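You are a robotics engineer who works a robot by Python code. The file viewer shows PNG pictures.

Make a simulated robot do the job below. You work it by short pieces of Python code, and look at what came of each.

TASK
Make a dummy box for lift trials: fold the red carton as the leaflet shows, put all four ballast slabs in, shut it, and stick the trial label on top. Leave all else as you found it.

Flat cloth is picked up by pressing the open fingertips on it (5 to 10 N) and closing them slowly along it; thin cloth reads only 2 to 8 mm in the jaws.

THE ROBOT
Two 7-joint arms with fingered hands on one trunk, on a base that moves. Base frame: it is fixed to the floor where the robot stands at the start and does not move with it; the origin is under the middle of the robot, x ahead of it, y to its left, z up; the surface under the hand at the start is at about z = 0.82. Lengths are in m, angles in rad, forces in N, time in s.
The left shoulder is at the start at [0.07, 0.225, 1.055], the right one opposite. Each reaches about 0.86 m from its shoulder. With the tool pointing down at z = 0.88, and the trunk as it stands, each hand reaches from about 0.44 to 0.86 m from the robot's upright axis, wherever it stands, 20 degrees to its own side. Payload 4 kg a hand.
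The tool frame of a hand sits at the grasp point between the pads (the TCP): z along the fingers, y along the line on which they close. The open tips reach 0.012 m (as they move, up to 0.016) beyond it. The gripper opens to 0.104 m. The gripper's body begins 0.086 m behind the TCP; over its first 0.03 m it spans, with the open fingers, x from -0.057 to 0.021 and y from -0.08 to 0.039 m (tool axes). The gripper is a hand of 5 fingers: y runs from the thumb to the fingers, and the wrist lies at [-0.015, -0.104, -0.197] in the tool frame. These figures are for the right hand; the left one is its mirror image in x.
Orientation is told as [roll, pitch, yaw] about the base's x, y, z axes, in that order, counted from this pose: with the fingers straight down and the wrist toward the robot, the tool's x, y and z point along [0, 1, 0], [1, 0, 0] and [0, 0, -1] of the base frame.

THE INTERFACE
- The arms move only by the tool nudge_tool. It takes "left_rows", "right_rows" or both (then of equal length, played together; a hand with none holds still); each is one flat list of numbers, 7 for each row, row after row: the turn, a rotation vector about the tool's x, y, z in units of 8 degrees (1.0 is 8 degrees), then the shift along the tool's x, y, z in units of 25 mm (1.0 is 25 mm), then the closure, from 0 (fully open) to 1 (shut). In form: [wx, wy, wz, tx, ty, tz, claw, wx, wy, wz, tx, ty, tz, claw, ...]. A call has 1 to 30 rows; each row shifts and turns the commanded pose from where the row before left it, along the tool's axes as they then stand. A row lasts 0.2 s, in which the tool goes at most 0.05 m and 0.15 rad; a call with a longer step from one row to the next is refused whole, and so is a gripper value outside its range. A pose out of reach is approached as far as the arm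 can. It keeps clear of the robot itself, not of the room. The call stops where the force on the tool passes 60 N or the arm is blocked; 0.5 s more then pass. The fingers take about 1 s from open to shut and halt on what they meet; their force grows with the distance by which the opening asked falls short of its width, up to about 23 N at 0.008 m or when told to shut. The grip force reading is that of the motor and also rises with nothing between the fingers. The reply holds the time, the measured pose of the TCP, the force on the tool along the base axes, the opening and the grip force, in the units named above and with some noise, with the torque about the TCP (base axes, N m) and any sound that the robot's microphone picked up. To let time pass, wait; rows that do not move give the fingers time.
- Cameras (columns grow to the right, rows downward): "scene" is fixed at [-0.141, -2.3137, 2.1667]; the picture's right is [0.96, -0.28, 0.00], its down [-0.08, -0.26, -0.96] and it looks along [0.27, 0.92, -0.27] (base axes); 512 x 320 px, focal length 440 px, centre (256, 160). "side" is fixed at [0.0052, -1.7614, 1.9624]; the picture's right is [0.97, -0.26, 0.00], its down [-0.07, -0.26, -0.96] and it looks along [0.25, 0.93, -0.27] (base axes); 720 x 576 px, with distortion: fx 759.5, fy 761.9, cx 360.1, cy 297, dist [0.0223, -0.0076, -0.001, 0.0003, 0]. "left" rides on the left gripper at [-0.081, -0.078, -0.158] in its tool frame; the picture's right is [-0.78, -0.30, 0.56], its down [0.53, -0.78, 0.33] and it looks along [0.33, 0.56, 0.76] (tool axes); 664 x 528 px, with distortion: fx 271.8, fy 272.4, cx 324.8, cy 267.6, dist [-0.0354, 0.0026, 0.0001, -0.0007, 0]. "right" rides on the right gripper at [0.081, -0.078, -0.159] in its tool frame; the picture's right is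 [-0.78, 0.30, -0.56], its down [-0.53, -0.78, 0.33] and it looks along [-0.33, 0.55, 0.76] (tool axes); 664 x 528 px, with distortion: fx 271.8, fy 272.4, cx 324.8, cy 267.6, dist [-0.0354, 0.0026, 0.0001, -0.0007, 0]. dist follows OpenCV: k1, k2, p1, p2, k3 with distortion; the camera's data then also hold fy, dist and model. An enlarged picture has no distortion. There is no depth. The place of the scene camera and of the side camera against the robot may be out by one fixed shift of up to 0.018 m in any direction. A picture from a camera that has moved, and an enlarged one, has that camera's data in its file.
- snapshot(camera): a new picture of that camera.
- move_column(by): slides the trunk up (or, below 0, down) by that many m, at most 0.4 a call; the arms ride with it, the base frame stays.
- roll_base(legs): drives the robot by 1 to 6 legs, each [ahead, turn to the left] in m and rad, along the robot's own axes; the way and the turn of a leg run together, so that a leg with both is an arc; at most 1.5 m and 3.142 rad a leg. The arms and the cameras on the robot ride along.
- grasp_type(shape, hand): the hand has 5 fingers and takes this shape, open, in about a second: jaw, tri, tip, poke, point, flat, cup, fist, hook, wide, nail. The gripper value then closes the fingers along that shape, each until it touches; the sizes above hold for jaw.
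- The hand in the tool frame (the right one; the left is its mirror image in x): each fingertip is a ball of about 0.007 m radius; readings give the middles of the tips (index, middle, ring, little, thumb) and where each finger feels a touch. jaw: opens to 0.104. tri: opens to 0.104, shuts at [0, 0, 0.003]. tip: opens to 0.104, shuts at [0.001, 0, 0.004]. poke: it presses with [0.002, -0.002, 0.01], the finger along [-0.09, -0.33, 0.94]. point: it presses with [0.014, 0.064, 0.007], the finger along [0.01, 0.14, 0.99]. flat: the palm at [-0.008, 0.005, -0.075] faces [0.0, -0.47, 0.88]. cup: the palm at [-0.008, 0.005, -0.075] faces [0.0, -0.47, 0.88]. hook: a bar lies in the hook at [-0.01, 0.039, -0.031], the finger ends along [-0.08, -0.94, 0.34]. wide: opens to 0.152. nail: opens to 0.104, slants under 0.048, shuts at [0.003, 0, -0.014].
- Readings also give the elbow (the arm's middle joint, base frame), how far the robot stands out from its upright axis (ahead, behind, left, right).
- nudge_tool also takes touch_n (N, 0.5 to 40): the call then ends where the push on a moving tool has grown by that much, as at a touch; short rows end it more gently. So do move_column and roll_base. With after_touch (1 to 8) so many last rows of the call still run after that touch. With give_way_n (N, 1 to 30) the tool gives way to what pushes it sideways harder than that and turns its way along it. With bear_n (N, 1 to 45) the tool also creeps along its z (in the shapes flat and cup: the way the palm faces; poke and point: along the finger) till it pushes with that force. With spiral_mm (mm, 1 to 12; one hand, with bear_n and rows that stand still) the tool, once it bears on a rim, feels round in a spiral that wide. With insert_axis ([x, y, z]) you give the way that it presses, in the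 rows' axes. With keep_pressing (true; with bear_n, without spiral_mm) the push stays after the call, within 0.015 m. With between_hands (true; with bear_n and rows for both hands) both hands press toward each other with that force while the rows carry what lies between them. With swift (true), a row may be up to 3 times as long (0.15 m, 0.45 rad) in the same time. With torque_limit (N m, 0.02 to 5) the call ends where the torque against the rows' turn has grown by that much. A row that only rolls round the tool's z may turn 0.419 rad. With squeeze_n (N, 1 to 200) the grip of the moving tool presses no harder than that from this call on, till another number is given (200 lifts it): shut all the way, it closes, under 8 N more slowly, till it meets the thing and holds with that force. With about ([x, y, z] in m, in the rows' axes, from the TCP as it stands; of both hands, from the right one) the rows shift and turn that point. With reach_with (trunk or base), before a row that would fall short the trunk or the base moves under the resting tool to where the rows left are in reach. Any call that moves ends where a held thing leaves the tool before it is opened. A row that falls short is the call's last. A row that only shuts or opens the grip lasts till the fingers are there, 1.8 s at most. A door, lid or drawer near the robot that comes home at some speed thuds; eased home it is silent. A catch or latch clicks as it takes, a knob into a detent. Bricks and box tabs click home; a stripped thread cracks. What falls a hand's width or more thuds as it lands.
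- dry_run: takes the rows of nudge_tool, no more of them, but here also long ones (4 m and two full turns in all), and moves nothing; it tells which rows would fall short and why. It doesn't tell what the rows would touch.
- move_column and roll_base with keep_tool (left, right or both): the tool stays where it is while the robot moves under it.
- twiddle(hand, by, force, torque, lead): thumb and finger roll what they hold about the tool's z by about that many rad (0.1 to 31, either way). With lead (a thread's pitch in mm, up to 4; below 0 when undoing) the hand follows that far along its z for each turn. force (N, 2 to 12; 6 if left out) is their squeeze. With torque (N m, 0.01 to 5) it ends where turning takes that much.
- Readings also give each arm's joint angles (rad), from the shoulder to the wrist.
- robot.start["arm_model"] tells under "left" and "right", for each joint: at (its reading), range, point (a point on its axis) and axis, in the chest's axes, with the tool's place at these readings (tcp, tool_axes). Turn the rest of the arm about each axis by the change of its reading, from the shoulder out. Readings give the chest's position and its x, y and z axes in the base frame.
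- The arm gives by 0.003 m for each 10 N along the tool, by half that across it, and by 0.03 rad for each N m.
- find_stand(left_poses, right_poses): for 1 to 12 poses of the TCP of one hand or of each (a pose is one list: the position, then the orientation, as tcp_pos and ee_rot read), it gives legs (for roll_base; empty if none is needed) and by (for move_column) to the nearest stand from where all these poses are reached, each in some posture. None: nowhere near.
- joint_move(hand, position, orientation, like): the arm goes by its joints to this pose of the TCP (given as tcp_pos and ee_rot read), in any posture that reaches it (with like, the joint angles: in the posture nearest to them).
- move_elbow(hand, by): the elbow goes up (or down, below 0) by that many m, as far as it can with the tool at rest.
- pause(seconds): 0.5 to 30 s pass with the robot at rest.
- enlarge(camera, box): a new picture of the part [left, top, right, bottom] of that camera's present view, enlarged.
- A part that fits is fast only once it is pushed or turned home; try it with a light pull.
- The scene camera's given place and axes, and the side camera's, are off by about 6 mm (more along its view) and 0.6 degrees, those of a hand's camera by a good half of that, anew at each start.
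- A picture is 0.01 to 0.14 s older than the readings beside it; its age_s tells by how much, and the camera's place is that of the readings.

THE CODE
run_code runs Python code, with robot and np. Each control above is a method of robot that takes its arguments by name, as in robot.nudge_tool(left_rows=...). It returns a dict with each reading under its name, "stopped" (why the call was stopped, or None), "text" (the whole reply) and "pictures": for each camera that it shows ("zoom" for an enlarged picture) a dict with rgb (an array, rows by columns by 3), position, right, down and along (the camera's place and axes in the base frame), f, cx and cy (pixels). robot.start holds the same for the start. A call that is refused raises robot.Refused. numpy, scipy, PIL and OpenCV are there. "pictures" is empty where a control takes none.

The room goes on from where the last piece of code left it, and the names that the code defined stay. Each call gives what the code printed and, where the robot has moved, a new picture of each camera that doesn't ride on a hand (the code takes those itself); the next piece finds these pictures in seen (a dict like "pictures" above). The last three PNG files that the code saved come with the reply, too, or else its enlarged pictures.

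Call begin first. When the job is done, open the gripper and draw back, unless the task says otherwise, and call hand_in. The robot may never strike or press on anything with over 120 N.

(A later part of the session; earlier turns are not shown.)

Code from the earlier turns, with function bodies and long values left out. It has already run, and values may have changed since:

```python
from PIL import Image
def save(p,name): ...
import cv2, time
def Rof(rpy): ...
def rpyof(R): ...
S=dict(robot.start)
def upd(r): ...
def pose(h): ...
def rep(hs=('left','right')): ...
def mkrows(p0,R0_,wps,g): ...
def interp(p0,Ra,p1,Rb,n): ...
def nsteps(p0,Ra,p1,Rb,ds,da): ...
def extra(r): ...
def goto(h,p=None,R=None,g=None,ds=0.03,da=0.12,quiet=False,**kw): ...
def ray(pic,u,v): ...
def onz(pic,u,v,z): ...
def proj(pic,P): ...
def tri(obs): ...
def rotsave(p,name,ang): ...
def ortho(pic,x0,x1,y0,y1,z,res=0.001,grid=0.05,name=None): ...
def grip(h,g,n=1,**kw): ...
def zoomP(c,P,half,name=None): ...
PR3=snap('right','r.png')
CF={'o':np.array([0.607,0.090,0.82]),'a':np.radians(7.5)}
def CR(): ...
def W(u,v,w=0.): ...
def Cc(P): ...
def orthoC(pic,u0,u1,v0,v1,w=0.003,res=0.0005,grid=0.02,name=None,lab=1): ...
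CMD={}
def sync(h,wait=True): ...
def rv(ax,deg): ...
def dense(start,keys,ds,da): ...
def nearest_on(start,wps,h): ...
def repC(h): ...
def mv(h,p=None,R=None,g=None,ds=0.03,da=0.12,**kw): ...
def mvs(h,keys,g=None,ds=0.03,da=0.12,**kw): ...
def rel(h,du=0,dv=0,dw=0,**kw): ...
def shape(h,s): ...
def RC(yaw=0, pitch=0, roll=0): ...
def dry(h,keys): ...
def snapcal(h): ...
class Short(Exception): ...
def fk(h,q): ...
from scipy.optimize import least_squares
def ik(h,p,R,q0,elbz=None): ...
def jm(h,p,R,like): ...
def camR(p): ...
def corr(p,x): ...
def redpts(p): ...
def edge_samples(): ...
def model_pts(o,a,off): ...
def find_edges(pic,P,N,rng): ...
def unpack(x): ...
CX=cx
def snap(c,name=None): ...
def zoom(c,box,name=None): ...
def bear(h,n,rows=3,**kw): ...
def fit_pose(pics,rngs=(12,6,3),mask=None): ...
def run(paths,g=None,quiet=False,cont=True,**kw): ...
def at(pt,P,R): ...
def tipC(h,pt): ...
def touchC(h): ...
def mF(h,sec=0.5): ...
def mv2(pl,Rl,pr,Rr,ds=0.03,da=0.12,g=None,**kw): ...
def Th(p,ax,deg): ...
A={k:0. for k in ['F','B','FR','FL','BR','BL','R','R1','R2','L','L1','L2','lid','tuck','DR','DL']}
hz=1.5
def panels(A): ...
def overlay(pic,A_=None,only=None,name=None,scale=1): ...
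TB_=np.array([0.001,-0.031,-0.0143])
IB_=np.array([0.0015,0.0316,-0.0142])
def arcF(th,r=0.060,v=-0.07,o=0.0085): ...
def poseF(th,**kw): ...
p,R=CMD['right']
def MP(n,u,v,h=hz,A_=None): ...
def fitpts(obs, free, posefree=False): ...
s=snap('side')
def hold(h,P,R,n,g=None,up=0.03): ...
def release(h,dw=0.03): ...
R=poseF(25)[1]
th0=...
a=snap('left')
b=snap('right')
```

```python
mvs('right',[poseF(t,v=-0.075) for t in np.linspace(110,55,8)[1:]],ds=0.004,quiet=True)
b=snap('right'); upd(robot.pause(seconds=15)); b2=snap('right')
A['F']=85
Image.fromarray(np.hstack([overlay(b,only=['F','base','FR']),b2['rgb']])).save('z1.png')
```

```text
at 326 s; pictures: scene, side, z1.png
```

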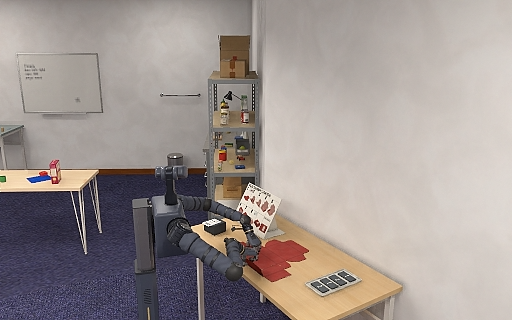

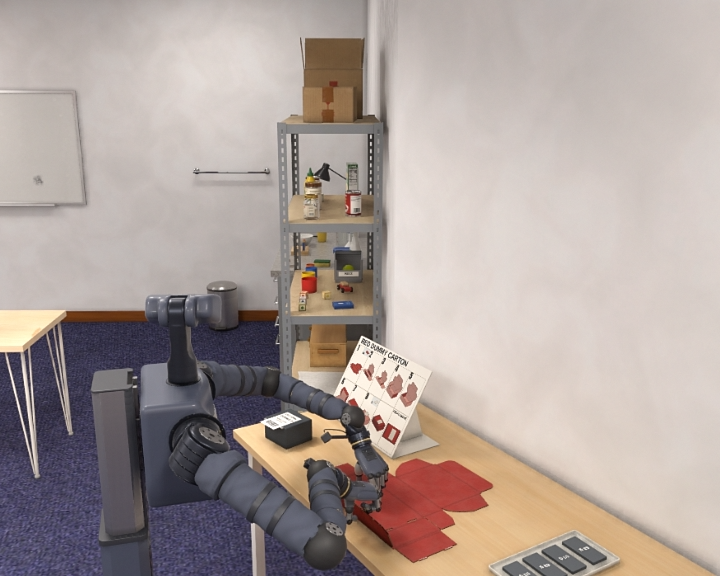

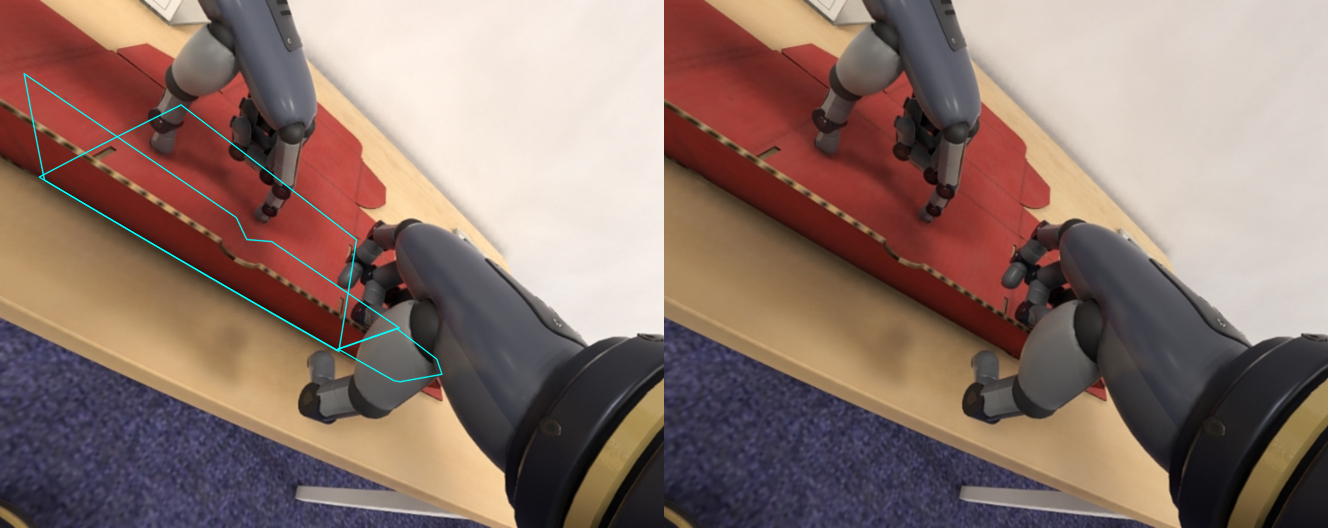

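```python
print(touchC('right'),S['right_mean force'])
rel('right',dw=0.04,ds=0.01,quiet=True); upd(robot.pause(seconds=1))
b=snap('right');a=snap('left')
def sweep(pic,key,vals,only):
    im=pic['rgb'].copy(); cols=[(0,255,255),(255,255,0),(0,255,0),(255,0,255),(255,255,255)]
    for v,c in zip(vals,cols):
        A_=dict(A);A_[key]=v; P=panels(A_)
        for n in only:
            pts=P[n][0]; q=np.vstack([np.linspace(pts[i],pts[(i+1)%len(pts)],8) for i in range(len(pts))])
            uv=proj(pic,q@CR().T+CF['o'])
            for i in range(len(uv)-1):
                if np.abs(uv[i:i+2]).max()<3000: cv2.line(im,tuple((uv[i]*16).astype(int)),tuple((uv[i+1]*16).astype(int)),c,1,cv2.LINE_AA,4)
    return im
Image.fromarray(np.hstack([sweep(a,'F',[60,70,80,90],['F']),sweep(b,'F',[60,70,80,90],['F'])])).save('z1.png')
```

```text
- [0.11, 0.02, 0.05]
at 328 s; pictures: scene, side, z1.png
```

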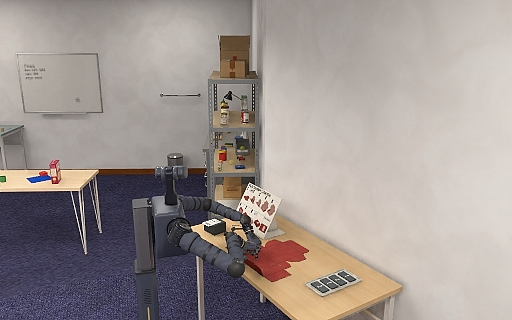

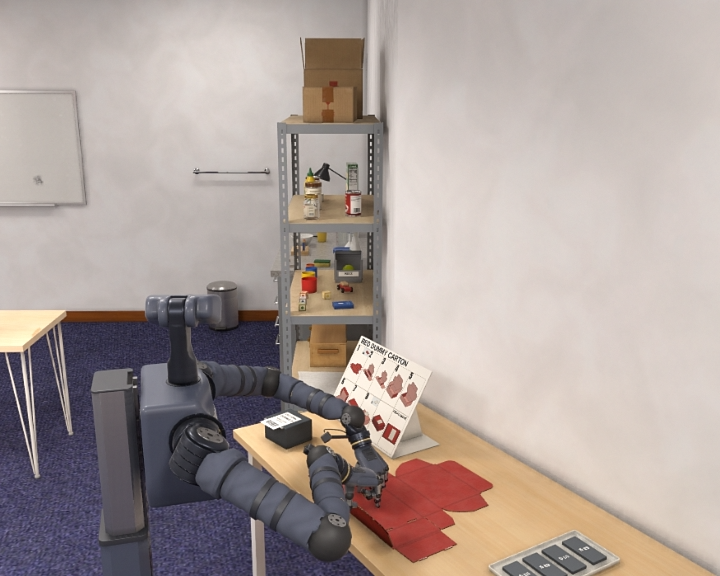

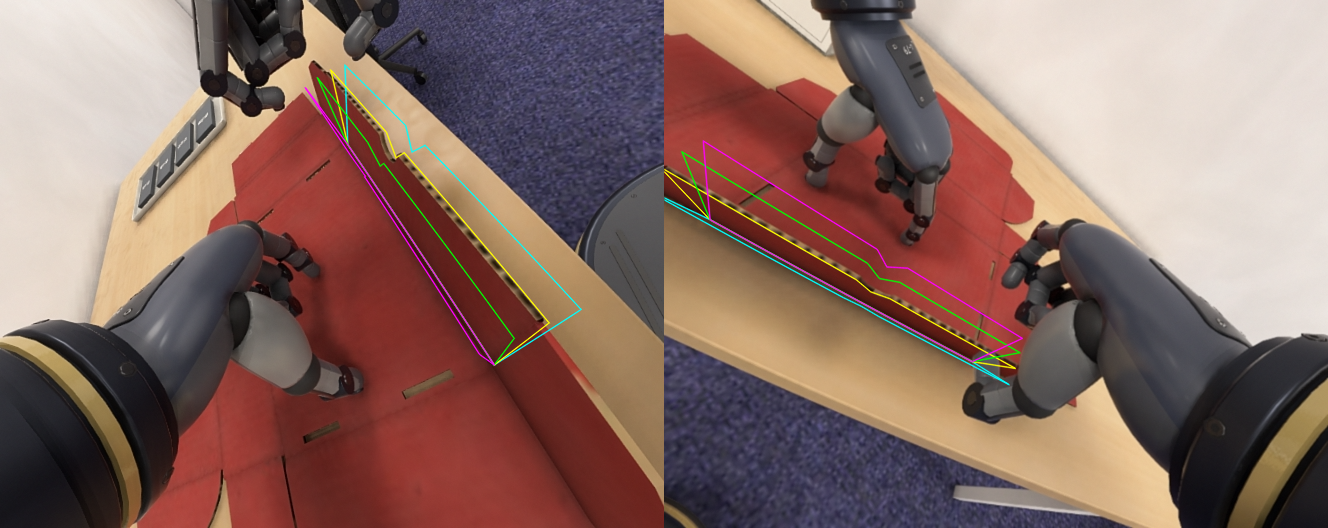

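```python
mv('right',*poseF(60,v=-0.075),ds=0.008,quiet=True)
def logF(ths,th0,sec=1.5,r=0.060):
    for th in ths:
        mvs('right',[poseF(t,v=-0.075,r=r) for t in np.linspace(th0,th,4)[1:]],ds=0.004,quiet=True); th0=th
        F=mF('right',sec); t=np.radians(th); n=np.array([-np.sin(t),0,-np.cos(t)])
        print(th,tipC('right',TB_),F,'Fn %.2f'%(F@n),touchC('right')[-30:])
logF([72,76,82,90,100,110,120,130],60)
a=snap('left')
logF([130],130,8)
logF([124,116,108,100,92,84,74],130)
rel('right',dw=0.04,ds=0.01,quiet=True); upd(robot.pause(seconds=1))
b=snap('left')
Image.fromarray(np.hstack([sweep(a,'F',[120,130,140],['F']),sweep(b,'F',[80,90,100],['F'])])).save('z1.png')
```

```text
72 [-103.8  -72.5   55.9] [ 0.06 -0.01 -0.07] Fn -0.04 -
76 [-100.5  -73.4   58.2] [-0.58 -0.04 -0.31] Fn 0.64 -, [0.0003, -0.0233, -0.0151]]
82 [-94.6 -72.5  60.4] [-0.7   0.02 -0.69] Fn 0.79 -, [0.0021, -0.0234, -0.0147]]
90 [-86.5 -74.2  61.7] [-1.56  0.06 -0.77] Fn 1.56  -, [0.0001, -0.0255, -0.015]]
100 [-75.2 -72.6  62.1] [-2.66 -0.34 -0.75] Fn 2.49 -, [-0.0022, -0.026, -0.0068]]
110 [-66.4 -72.5  63.4] [-2.45 -0.57  0.29] Fn 2.40 , [-0.0021, -0.0256, -0.0059]]
120 [-55.3 -73.3  58.2] [-3.16  0.93  0.52] Fn 3.00 , [-0.0025, -0.0255, -0.0053]]
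130 [-48.5 -71.7  54.6] [-3.72  0.15  1.03] Fn 3.51 , [-0.0021, -0.0256, -0.0057]]
130 [-46.8 -71.5  54.6] [-2.47 -0.73  1.7 ] Fn 2.98 , [-0.0014, -0.0257, -0.0055]]
124 [-51.4 -72.4  57.8] [-1.23 -0.2   1.53] Fn 1.88 , [-0.0026, -0.0258, -0.0059]]
116 [-60.8 -73.1  59. ] [-1.12 -0.25  0.22] Fn 1.10 , [-0.0016, -0.0258, -0.0065]]
108 [-69.3 -72.2  61.6] [-0.67 -0.12  0.18] Fn 0.69 , [-0.0019, -0.0258, -0.0062]]
100 [-75.9 -72.9  61.5] [-0.03 -0.12  0.  ] Fn 0.03 -
92 [-84.9 -71.6  61.9] [ 0.18  0.08 -0.07] Fn -0.18 -
84 [-92.1 -71.5  60.3] [-0.1  -0.06  0.13] Fn 0.09 -
74 [-102.5  -73.3   58.4] [-0.09  0.03  0.18] Fn 0.04 -
at 381 s; pictures: scene, side, z1.png
```

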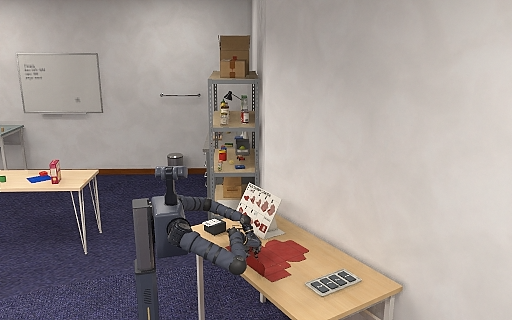

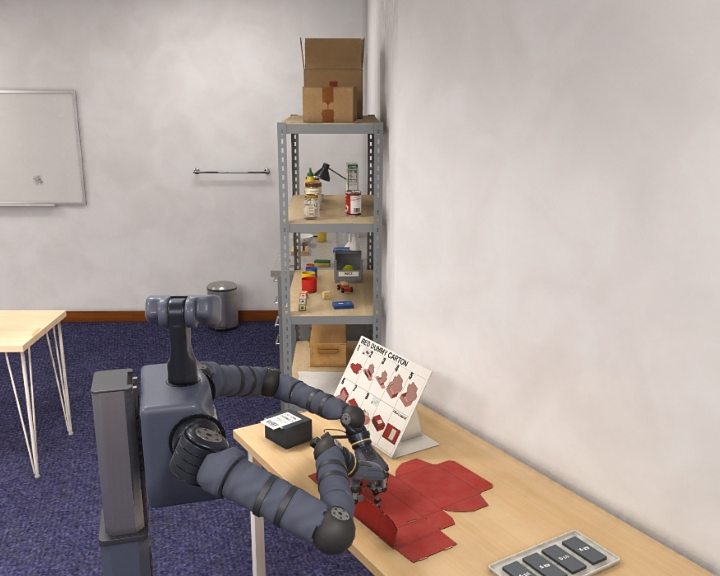

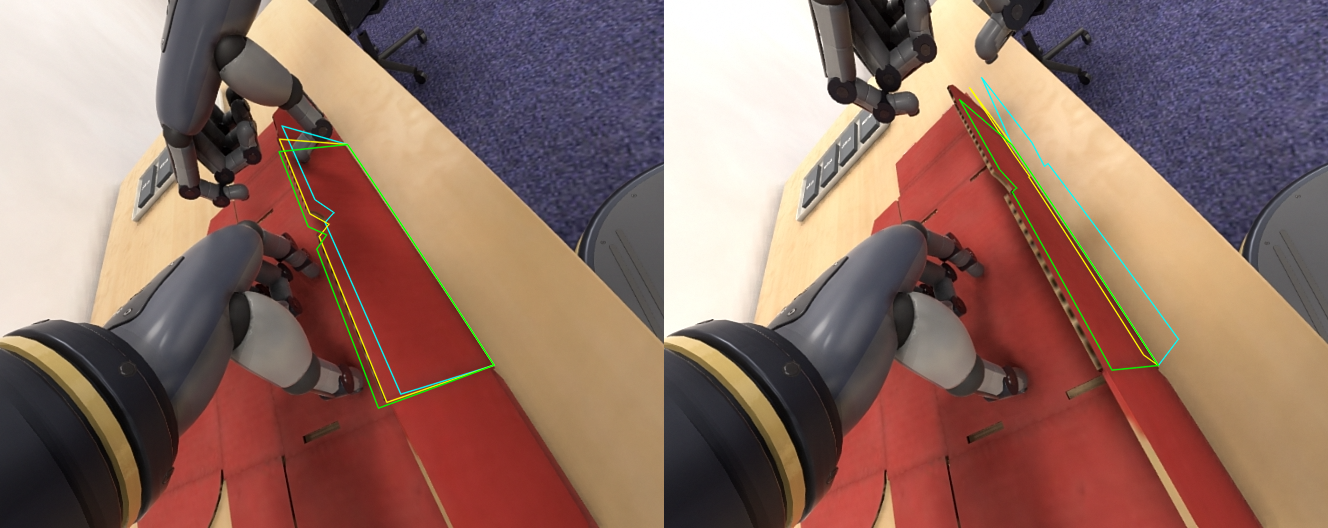

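```python
def poseFi(th,r=0.061,v=-0.075):
    R=RC(0,0); return at(IB_,arcF(th,r=r,v=v,o=-0.0085),R),R
p,R=poseFi(118)
mvs('right',[(p+[0,0,0.04],R),(p,R)],ds=0.01,quiet=True)
mvs('right',[poseFi(t) for t in np.linspace(118,80,8)[1:]],ds=0.004,quiet=True)
for s in [1,3,6,10,20,30]:
    print(s,tipC('right',IB_),mF('right',s),touchC('right'))
mvs('right',[poseFi(t) for t in np.linspace(80,112,8)[1:]],ds=0.004,quiet=True)
rel('right',dw=0.04,ds=0.01,quiet=True); upd(robot.pause(seconds=1))
b=snap('left'); upd(robot.pause(seconds=20)); c=snap('left')
Image.fromarray(np.hstack([sweep(b,'F',[80,90,100],['F']),sweep(c,'F',[80,90,100],['F'])])).save('z1.png')
```

```text
1 [-79.  -73.   64.2] [ 1.57  0.02 -0.44] right_touch: [[0.0006, 0.0249, -0.0129], -, -, -, -]
3 [-79.1 -73.3  64.3] [ 0.93 -0.07 -0.13] right_touch: [[0.0006, 0.0248, -0.013], -, -, -, -]
6 [-79.1 -73.1  64.5] [0.87 0.09 0.04] right_touch: [[0.0015, 0.0251, -0.0117], -, -, -, -]
10 [-79.1 -73.3  64.6] [0.85 0.   0.2 ] right_touch: [[0.0012, 0.0248, -0.0135], -, -, -, -]
20 [-79.1 -72.8  64.5] [ 0.81 -0.2   0.06] right_touch: [[0.0014, 0.0252, -0.0124], -, -, -, -]
30 [-79.2 -72.7  64.6] [0.81 0.07 0.21] right_touch: [[0.0013, 0.0254, -0.0127], -, -, -, -]
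at 482 s; pictures: scene, side, z1.png
```

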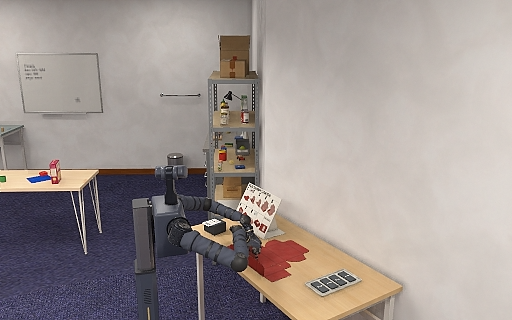

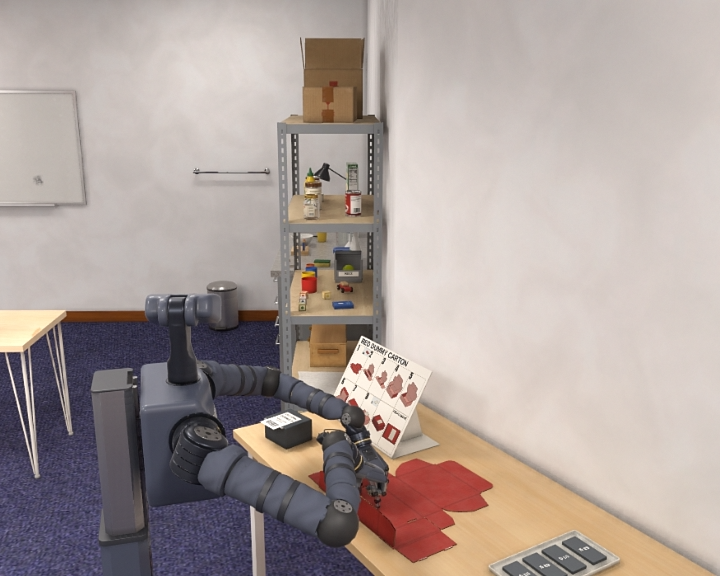

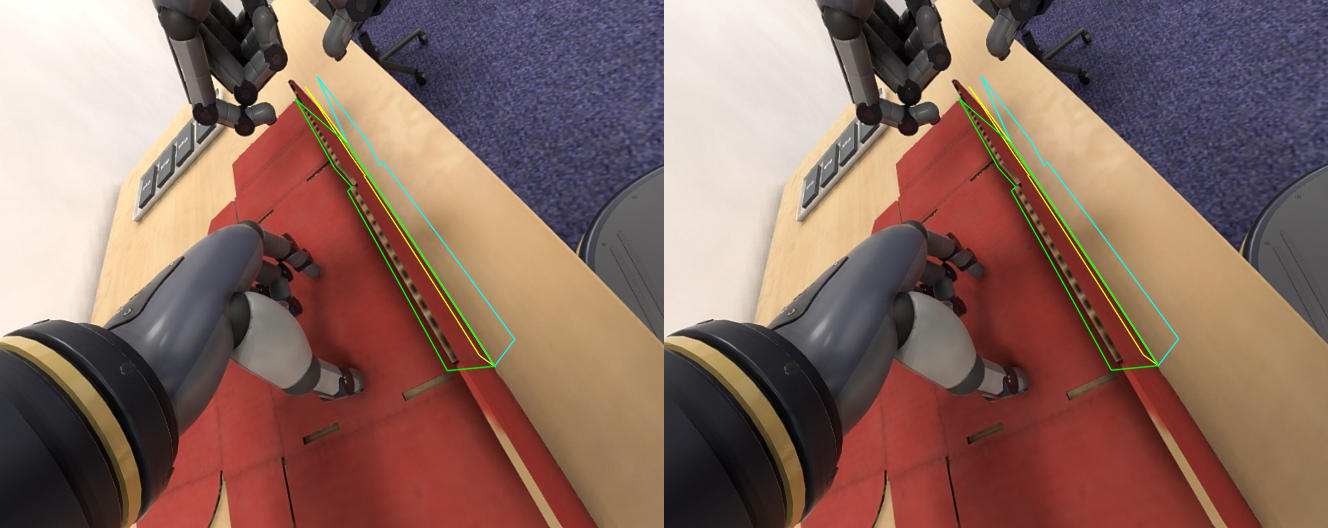

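```python
p,R=poseFi(112)
mvs('right',[(p+[0,0,0.04],R),(p,R)],ds=0.01,quiet=True)
mvs('right',[poseFi(t) for t in np.linspace(112,73,8)[1:]],ds=0.004,quiet=True)
print(mF('right',4))
mvs('right',[poseFi(t) for t in np.linspace(73,105,8)[1:]],ds=0.004,quiet=True)
rel('right',dw=0.05,ds=0.01,quiet=True); upd(robot.pause(seconds=1))
b=snap('left')
Image.fromarray(sweep(b,'F',[85,90,95],['F'])).save('z1.png')
def Rc(z,y):
    z=np.array(z,float);z/=np.linalg.norm(z);y=np.array(y,float);y-=z*(y@z);y/=np.linalg.norm(y)
    return CR()@np.array([np.cross(y,z),y,z]).T
def Rfork(th,tilt):
    t=np.radians(tilt); R=Rc([0,np.cos(t),-np.sin(t)],[0,-np.sin(t),-np.cos(t)])
    return CR()@rv([0,-1,0],th)@CR().T@R
def P6(p,R): return [float(x) for x in np.r_[p,rpyof(R)]]
rp=[P6(W(0.19,-0.19,0.05),Rfork(0,25)),P6(W(0.19,-0.11,0.035),Rfork(0,25)),P6(W(0.16,-0.11,0.09),Rfork(45,10)),P6(W(0.08,-0.11,0.12),Rfork(90,0)),P6(W(0.02,-0.11,0.10),Rfork(100,0))]
lp=[P6(W(-0.0765,0,0.045),RC(0)),P6(W(-0.05,0,0.19),RC(0,-18)),P6(W(-0.02,0.0,0.012),RC(-90)),P6(W(0,0.215,0.012),RC(-15))]
r=robot.find_stand(left_poses=lp,right_poses=rp); print(r['text'])
```

```text
[ 1.26 -0.15  0.02]
legs: [[0.0, -0.785], [0.2121, 0.0], [0.0, 1.309]]
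by: -0.1
at 497 s; pictures: scene, side, z1.png
```

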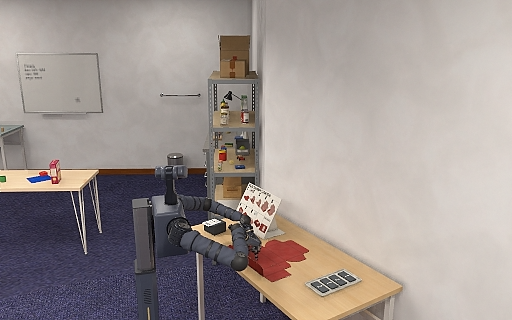

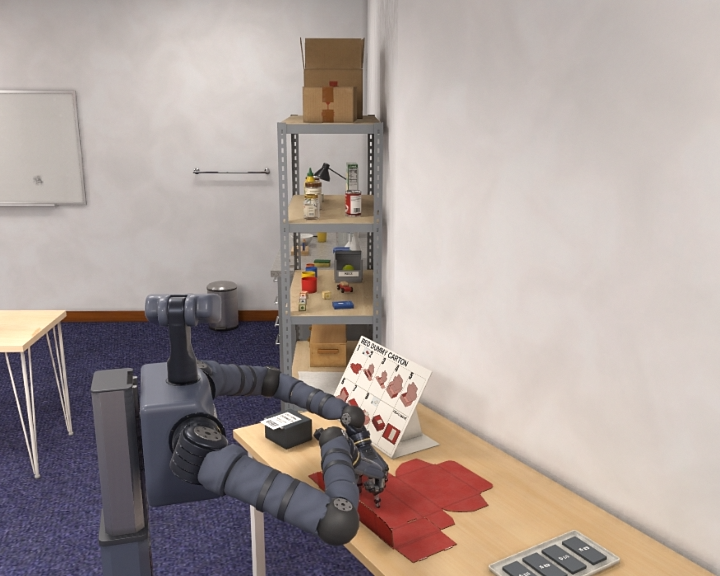

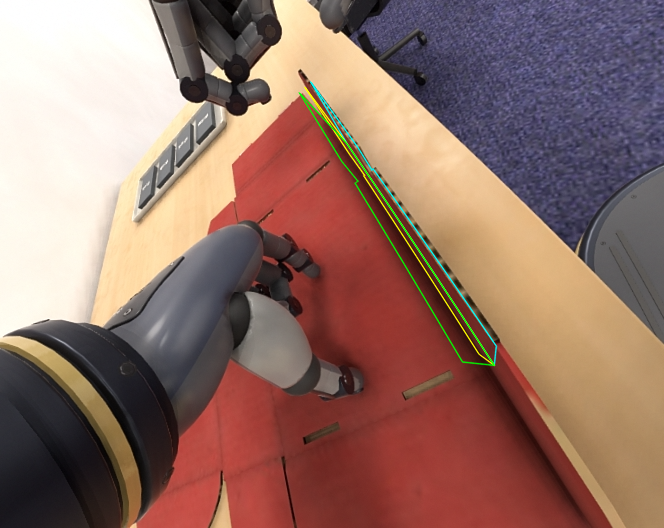

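```python
print('chair',onz(b,400,55,0.08),onz(b,420,80,0.04),onz(b,422,35,0.04))
def evalstand(x,y,hd,z,h,poses,q0):
    old=S['chest position'],S['chest axes']
    S['chest position']=[x,y,z];S['chest axes']=rv([0,0,1],hd).T.tolist()
    q=q0;out=[]
    for p in poses:
        q,e,el=ik(h,np.array(p[:3]),Rof(p[3:]),q,elbz=1.08); out.append((q.round(2),round(e,3),el.round(2)))
    S['chest position'],S['chest axes']=old
    return out
for st in [(0.12,-0.10,25,1.17),(0.14,-0.05,20,1.15)]:
    print(st)
    for o_ in evalstand(*st,'right',rp,[1.3,0.4,-1,1.0,0.5,-1.2,0.5]): print(' R',o_)
    for o_ in evalstand(*st,'left',lp,[1.0,0.8,-1,1.9,1.3,-1.2,0.5]): print(' L',o_)
print(S['chest position'],S['stands out'])
Image.fromarray(np.hstack([cv2.resize(zoom('side',[60,300,400,576])['rgb'],(720,580)),cv2.resize(corr(PR3,CX['right'])['rgb'],(720,580))])).save('z1.png')
```

```text
chair [ 0.4832 -1.4551  0.08  ] [ 0.4336 -1.237   0.04  ] [ 0.3518 -1.5713  0.04  ]
(0.12, -0.1, 25, 1.17)
 R (array([ 1.15,  0.84, -1.22,  1.16,  1.77, -1.31,  1.89]), np.float64(0.0), array([ 0.57, -0.39,  1.08]))
 R (array([ 1.2 ,  0.72, -1.36,  1.2 ,  1.77, -1.19,  2.04]), np.float64(0.0), array([ 0.59, -0.36,  1.08]))
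 R (array([ 1.02,  1.06, -1.38,  1.71,  1.67, -0.32,  1.71]), np.float64(0.0), array([ 0.54, -0.46,  1.08]))
 R (array([ 0.91,  1.17, -1.56,  1.83,  1.05,  0.5 ,  1.64]), np.float64(0.0), array([ 0.51, -0.49,  1.08]))
 R (array([ 0.89,  1.2 , -1.73,  1.9 ,  1.14,  0.75,  1.3 ]), np.float64(0.0), array([ 0.5 , -0.5 ,  1.08]))
 L (array([ 1.3 ,  0.23, -1.74,  2.19,  0.6 , -1.72,  1.83]), np.float64(0.0), array([0.35, 0.32, 1.08]))
 L (array([ 1.32,  0.16, -1.14,  1.96,  1.11, -2.01,  1.45]), np.float64(0.0), array([0.36, 0.3 , 1.1 ]))
 L (array([ 1.27,  0.45, -1.63,  1.72,  1.58, -0.84, -0.52]), np.float64(0.0), array([0.3 , 0.37, 1.08]))
 L (array([ 1.08,  1.  , -1.49,  2.12,  0.65, -1.  ,  0.95]), np.float64(0.0), array([0.13, 0.45, 1.08]))
(0.14, -0.05, 20, 1.15)
 R (array([ 1.24,  0.87, -1.33,  1.23,  1.84, -1.31,  1.87]), np.float64(0.0), array([ 0.57, -0.39,  1.08]))
 R (array([ 1.28,  0.76, -1.46,  1.3 ,  1.83, -1.19,  2.03]), np.float64(0.0), array([ 0.58, -0.35,  1.08]))
 R (array([ 1.12,  1.1 , -1.48,  1.77,  1.83, -0.34,  1.57]), np.float64(0.0), array([ 0.52, -0.45,  1.08]))
 R (array([ 1.02,  1.22, -1.66,  1.89,  0.93,  0.51,  1.78]), np.float64(0.0), array([ 0.49, -0.48,  1.08]))
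 R (array([ 0.99,  1.26, -1.82,  1.96,  1.03,  0.74,  1.41]), np.float64(0.0), array([ 0.48, -0.49,  1.08]))
 L (array([ 1.37,  0.12, -1.76,  2.24,  0.71, -1.86,  2.05]), np.float64(0.0), array([0.43, 0.31, 1.08]))
 L (array([ 1.45,  0.14, -1.2 ,  2.03,  1.26, -2.01,  1.7 ]), np.float64(0.0), array([0.43, 0.32, 1.12]))
 L (array([ 1.34,  0.48, -1.69,  1.9 ,  1.43, -0.79, -0.21]), np.float64(0.0), array([0.36, 0.41, 1.08]))
 L (array([ 1.17,  1.06, -1.61,  2.34,  0.56, -1.13,  1.19]), np.float64(0.0), array([0.19, 0.5 , 1.08]))
[-0.002, 0.0002, 1.1835] [0.604, 0.27, 0.493, 0.464]
at 497 s; pictures: z1.png
```

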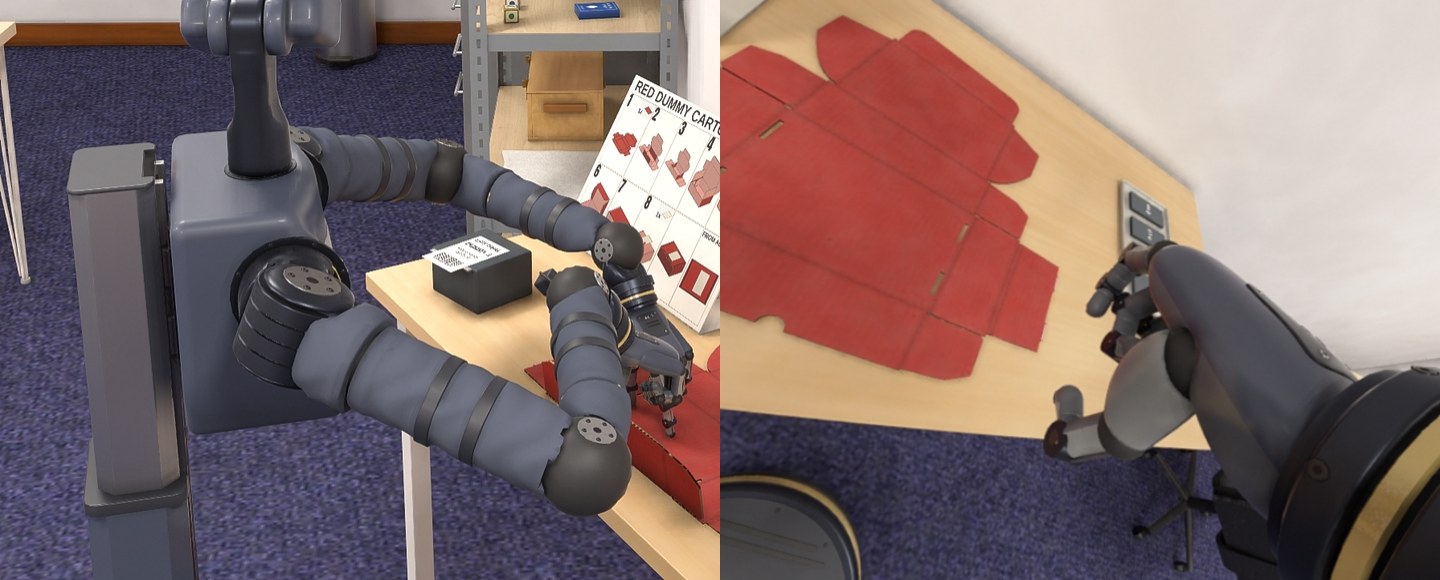

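```python
A['F']=85
release('left',0.09)
mv2(np.array([0.45,0.12,1.06]),RC(-50),np.array([0.43,-0.22,1.06]),RC(0),quiet=True)
print(S['left_elbow'],S['right_elbow'])
r=upd(robot.roll_base(legs=[[0,-0.675],[0.128,0],[0,1.06]])); print(extra(r),S['robot x, y, heading'],S['chest position'])
sync('left');sync('right'); repC('left');repC('right')
a=snap('left');b=snap('right');s=snap('side')
fit_pose([s],rngs=(6,3),mask=lambda e:e[:,2]>-78)
fit_pose([a,b],rngs=(12,6,3),mask=lambda e:e[:,2]>-78)
Image.fromarray(np.hstack([overlay(a),overlay(b)])).save('z1.png')
```

```text
[0.282, 0.4805, 1.1859] [0.1916, -0.533, 1.1734]
 [0.0987, -0.0793, 0.374] [0.1004, -0.0823, 1.1894]
left C [-25.8 159.5 240.2] err [0.  0.1 0. ] aerr 0.0 F [ 0.4 -0.9  0.7] w 0.0758 gf 0.1
right C [ -31.8 -183.6  238.7] err [0. 0. 0.] aerr 0.0 F [ 0.4 -0.7 -0.6] w 0.0453 gf 0.0
fit [95] 0.27 shift [2.  0.1 0. ] rot 0.42
fit [160, 170] 0.46 shift [0.2 1.6 0. ] rot 0.01
at 508 s; pictures: scene, side, z1.png
```

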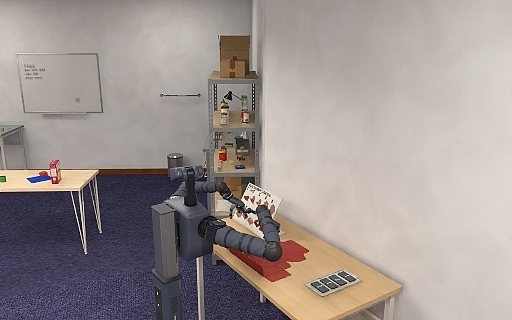

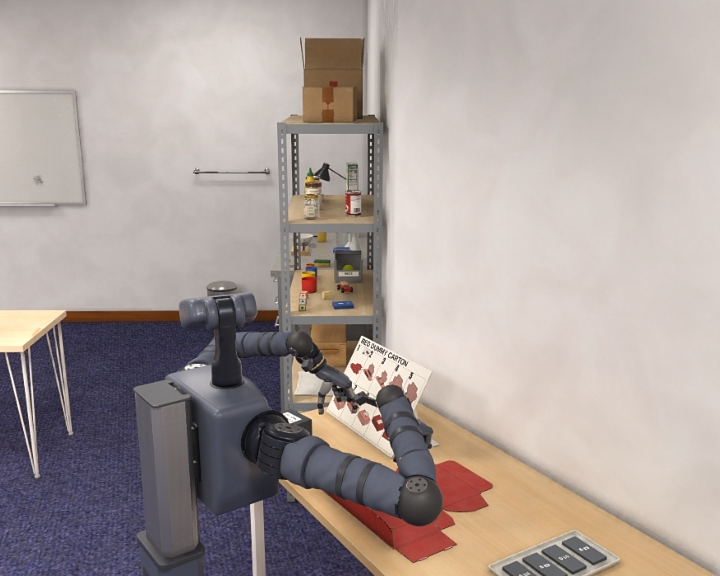

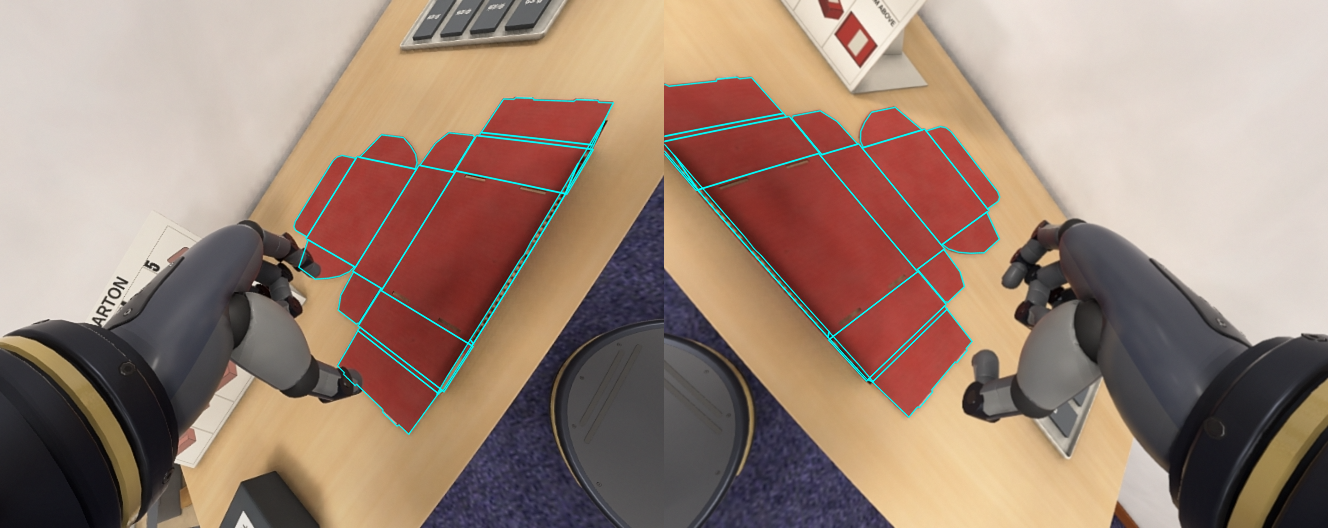

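```python
shape('left','jaw'); shape('right','jaw'); grip('right',0.6); print(S['right_fingertips'],S['right_width'])
mv('left',W(-0.080,0.0,0.12),RC(0,5),g=0.5,quiet=True)
mv('left',W(-0.080,0.0,0.048),RC(0,5),ds=0.01)
a=snap('left','l.png')
dry('left',[(W(-0.045,0,0.18),RC(0,-8))])
dry('right',[(W(0.12,-0.26,0.15),Rfork(45,35)),(W(0.19,-0.21,0.08),Rfork(0,25)),(W(0.19,-0.11,0.035),Rfork(0,25)),(W(0.16,-0.11,0.09),Rfork(45,20)),(W(0.08,-0.11,0.12),Rfork(90,15)),(W(0.02,-0.11,0.10),Rfork(105,15))])
```

```text
[[0.0062, 0.0274, 0.0044], [-0.0106, 0.0274, 0.0038], [-0.0278, 0.0277, 0.0001], [-0.0429, 0.0307, -0.012], [-0.0003, -0.0283, 0.0032]] 0.041
left C [-79.4   0.1  48.1] err [0.6 0.1 0.1] aerr 0.2 F [0.  0.4 0. ] w 0.0516 gf 0.1
every row is in reach
left fingertips at the last pose, as now bent (base frame): [[0.541, 0.043, 0.991], [0.537, 0.06, 0.991], [0.532, 0.076, 0.995], [0.53, 0.09, 1.006], [0.477, 0.028, 1.001]]
every row is in reach
right fingertips at the last pose, as now bent (base frame): [[0.63, -0.04, 0.933], [0.635, -0.038, 0.916], [0.64, -0.041, 0.901], [0.647, -0.051, 0.885], [0.579, -0.043, 0.913]]
at 517 s; pictures: scene, side, l.png
```

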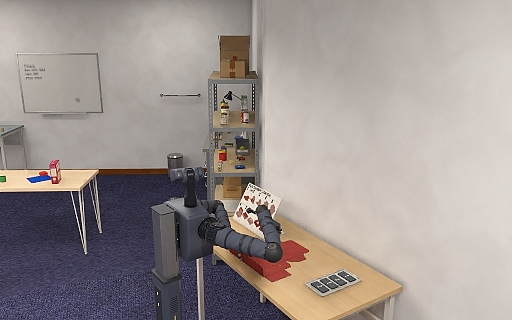

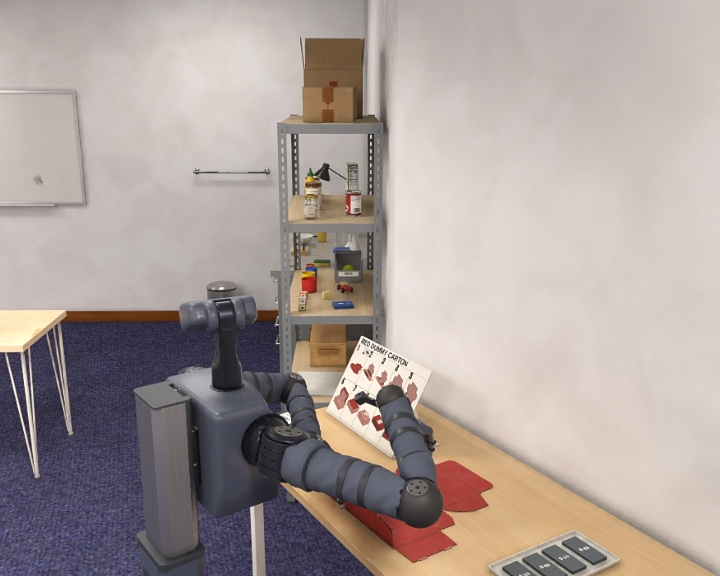

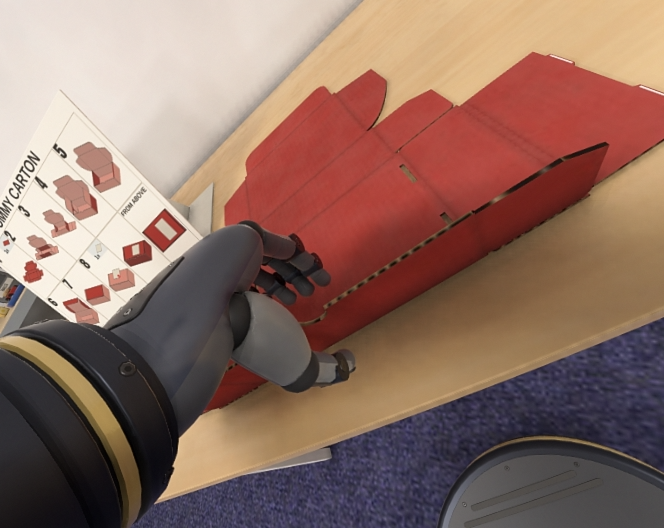

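```python
grip('left',1.0,squeeze_n=14); repC('left')
mv('left',W(-0.072,0,0.10),RC(0,-2),ds=0.008,cont=False)
mv('left',W(-0.048,0,0.175),RC(0,-9),ds=0.008,cont=False)
mvs('right',[(W(0.10,-0.28,0.20),Rfork(45,40)),(W(0.19,-0.24,0.10),Rfork(0,25))])
print(S['right_elbow'],S['right_joint angles'])
b=snap('right','r.png'); s=zoomP('side',W(0.1,-0.05,0.05),90,'z1.png')
```

```text
left C [-79.2   0.8  45.8] err [ 0.8  0.8 -2.2] aerr 0.2 F [-0.2 -0.5 -0.2] w 0.0002 gf 14.3
left C [-71.7   0.7 100.6] err [0.3 0.7 0.6] aerr 0.4 F [ 0.1 -0.1 -0.8] w 0.0002 gf 13.7
    left_touch: [[-0.0022, -0.003, 0.0043], [0.0099, -0.0019, 0.002], [0.0269, -0.0028, 0.0008], [0.0422, -0.0037, -0.0121], [0.0014, -0.0045, 0.0033]]
left C [-47.7  -0.1 175.4] err [ 0.3 -0.1  0.4] aerr 0.3 F [ 0.3  0.3 -1. ] w 0.0002 gf 13.6
    left_touch: [[-0.0076, -0.0007, 0.0045], [0.0101, -0.0021, 0.0025], [0.0267, -0.0038, 0.0005], -, [-0.0004, -0.0053, 0.0036]]
right C [ 191.5 -236.6  101.1] err [1.5 3.4 1.1] aerr 0.5 F [0.  0.1 0.6] w 0.0411 gf 0.1
    left_touch: [[-0.0085, -0.0025, 0.0044], [0.0098, -0.0033, 0.0012], [0.0264, -0.0036, 0.0011], -, [0.0004, -0.0056, 0.0033]]
[0.5538, -0.3637, 1.1027] [1.234, 0.71, -1.115, 0.86, 1.717, -1.52, 1.686]
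at 529 s; pictures: scene, side, r.png, z1.png
```

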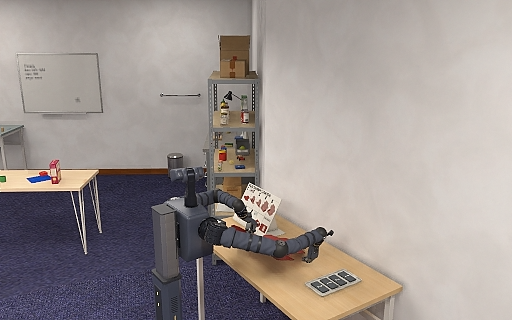

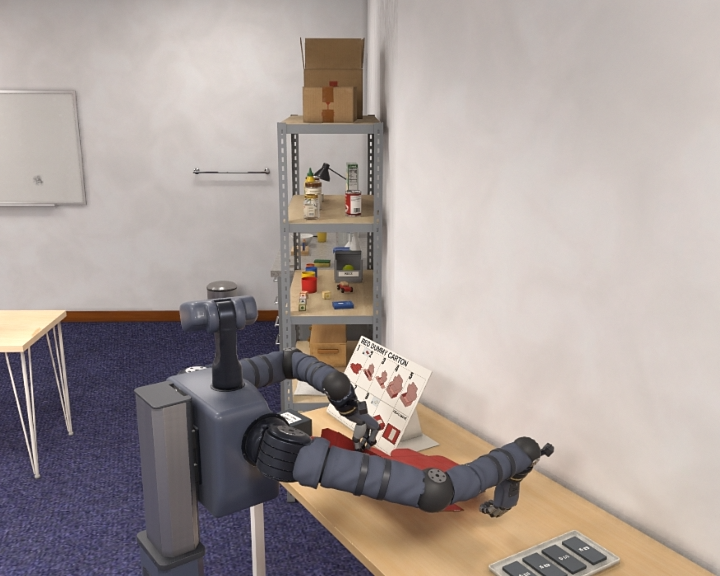

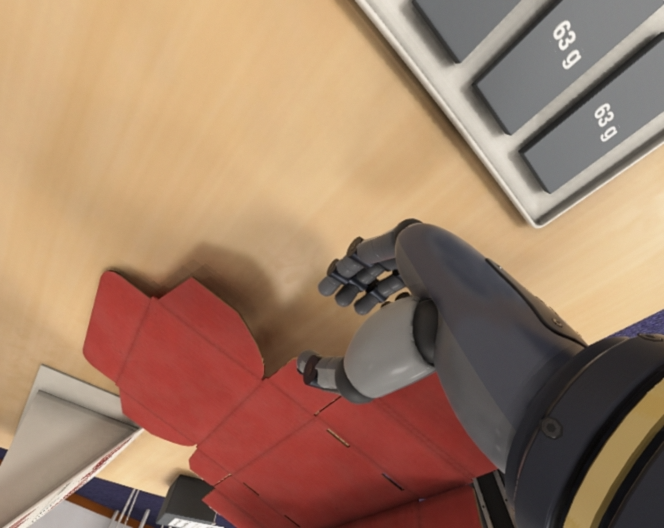

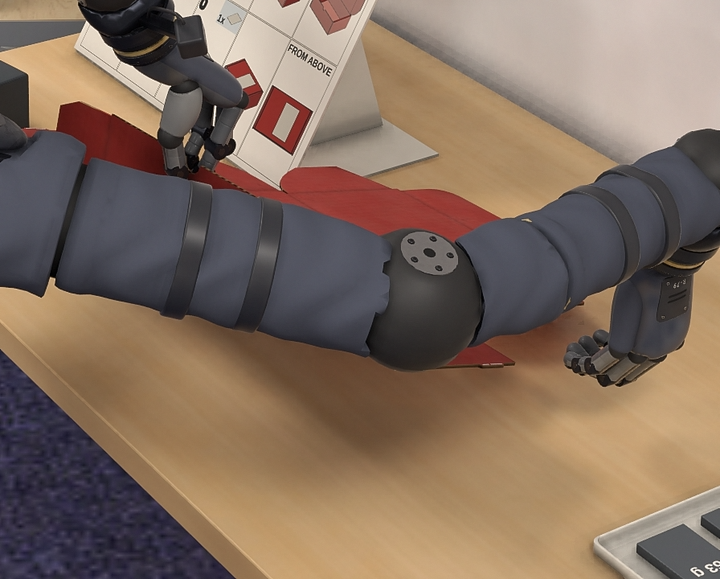

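```python
_panels0=panels
A.update(tilt=0.,lift=0.,roll=0.)
def panels(A):
    G=Th([76.5,0,0],[0,1,0],A['tilt'])@Th([0,0,0],[1,0,0],A['roll']); G[2,3]+=A['lift']
    return {n:(p@G[:3,:3].T+G[:3,3]/1000,G@T) for n,(p,T) in _panels0(A).items()}
CF0=dict(CF)
A['tilt']=17;A['lift']=80
z=zoom('right',[70,250,330,456],'z2.png')
fitpts([(b,'DR',268,-164,193,277,3),(b,'lid',288,-104.5,160,299,3),(b,'lid',147,-104.5,264,379,3),(b,'lid',147,104.5,196,446,3),(b,'lid',296,104.5,117,383,3),(b,'BL',143.5,112.7,190,452,3),(b,'base',40.5,-109.5,338,437,3)][:5],['tilt','lift'],posefree=True)
overlay(b,name='z1.png',scale=1.5);
print((MP('DR',212,-164)*1000).round(),(MP('lid',147,-104)*1000).round(),(MP('tuck',357,0)*1000).round(),(MP('F',-120,0)*1000).round(),tipC('left',[0,0,0.003]))
```

```text
{'tilt': np.float64(16.7), 'lift': np.float64(79.2)} [5.7 5.3 4.2] res [ 0.6 -1.4  0.   0.8 -1.2  1.6  1.4 -1.2 -0.7  0.2]
[ 207. -164.   42.] [ 144. -104.   60.] [346.   0.  -0.] [-61.   0. 167.] [-55.1   0.5 171.3]
at 529 s; pictures: z2.png, z1.png
```

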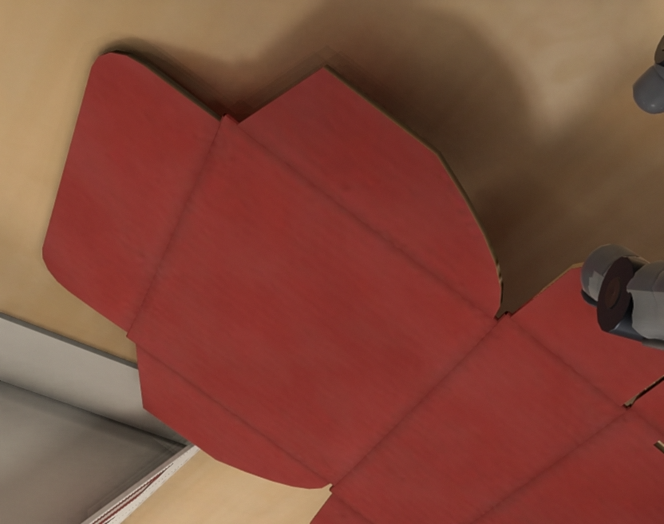

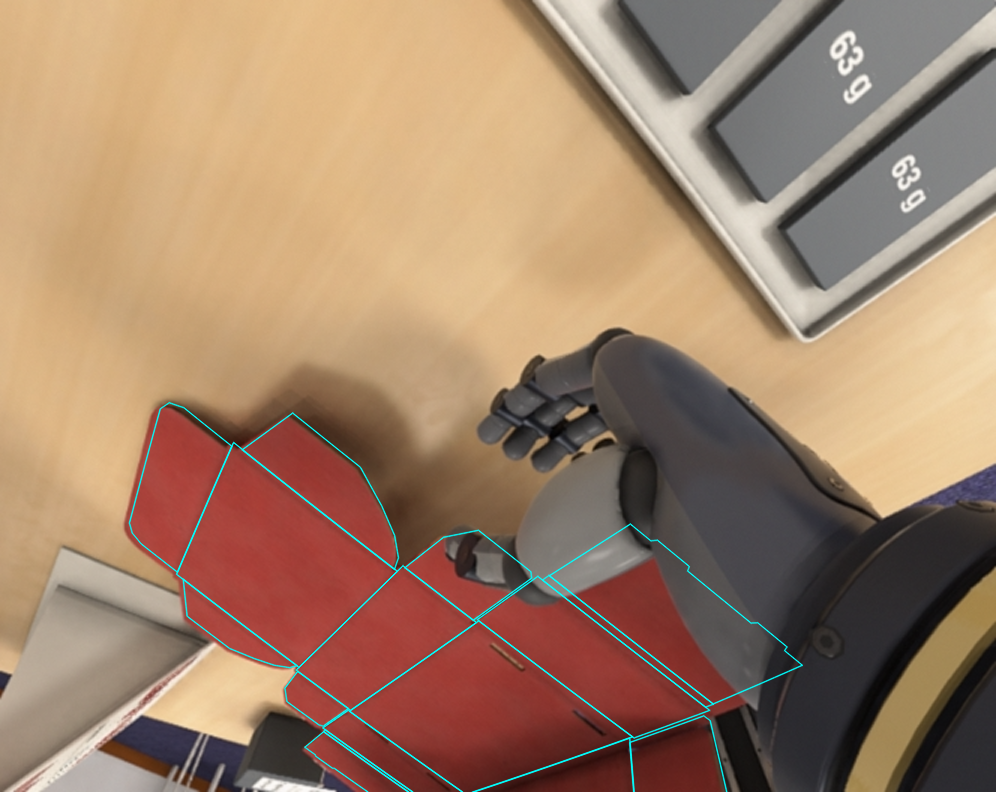

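```python
d=CR()@np.array([0,-0.03,0.01])
pl=CMD['left'][0]+d; Rl=rv([0,0,1],-5)@CMD['left'][1]
mv2(pl,Rl,CMD['right'][0]+CR()@np.array([0,-0.045,0.0]),Rfork(0,20),ds=0.004,da=0.02,cont=False)
upd(robot.pause(seconds=0.5))
b=snap('right'); save(b,'r.png')
Image.fromarray(cv2.resize(b['rgb'][228:528,0:400],None,fx=3,fy=3,interpolation=cv2.INTER_CUBIC)).save('z1.png')
```

```text
left C [-54.3 -29.7 184.9] err [ 0.9 -0.6 -0.1] aerr 0.3 F [ 0.3 -0.6 -0.7] w 0.0002 gf 13.7
right C [ 166.8 -301.1  100. ] err [ 2.4 -0.1  0. ] aerr 0.2 F [ 0.4 -0.7  0.5] w 0.0411 gf 0.0
    left_touch: [[-0.0056, -0.0026, 0.0047], [0.0099, -0.0031, 0.0017], [0.0269, -0.004, -0.0004], -, [0.0011, -0.0047, 0.0022]]
at 532 s; pictures: scene, side, r.png, z1.png
```

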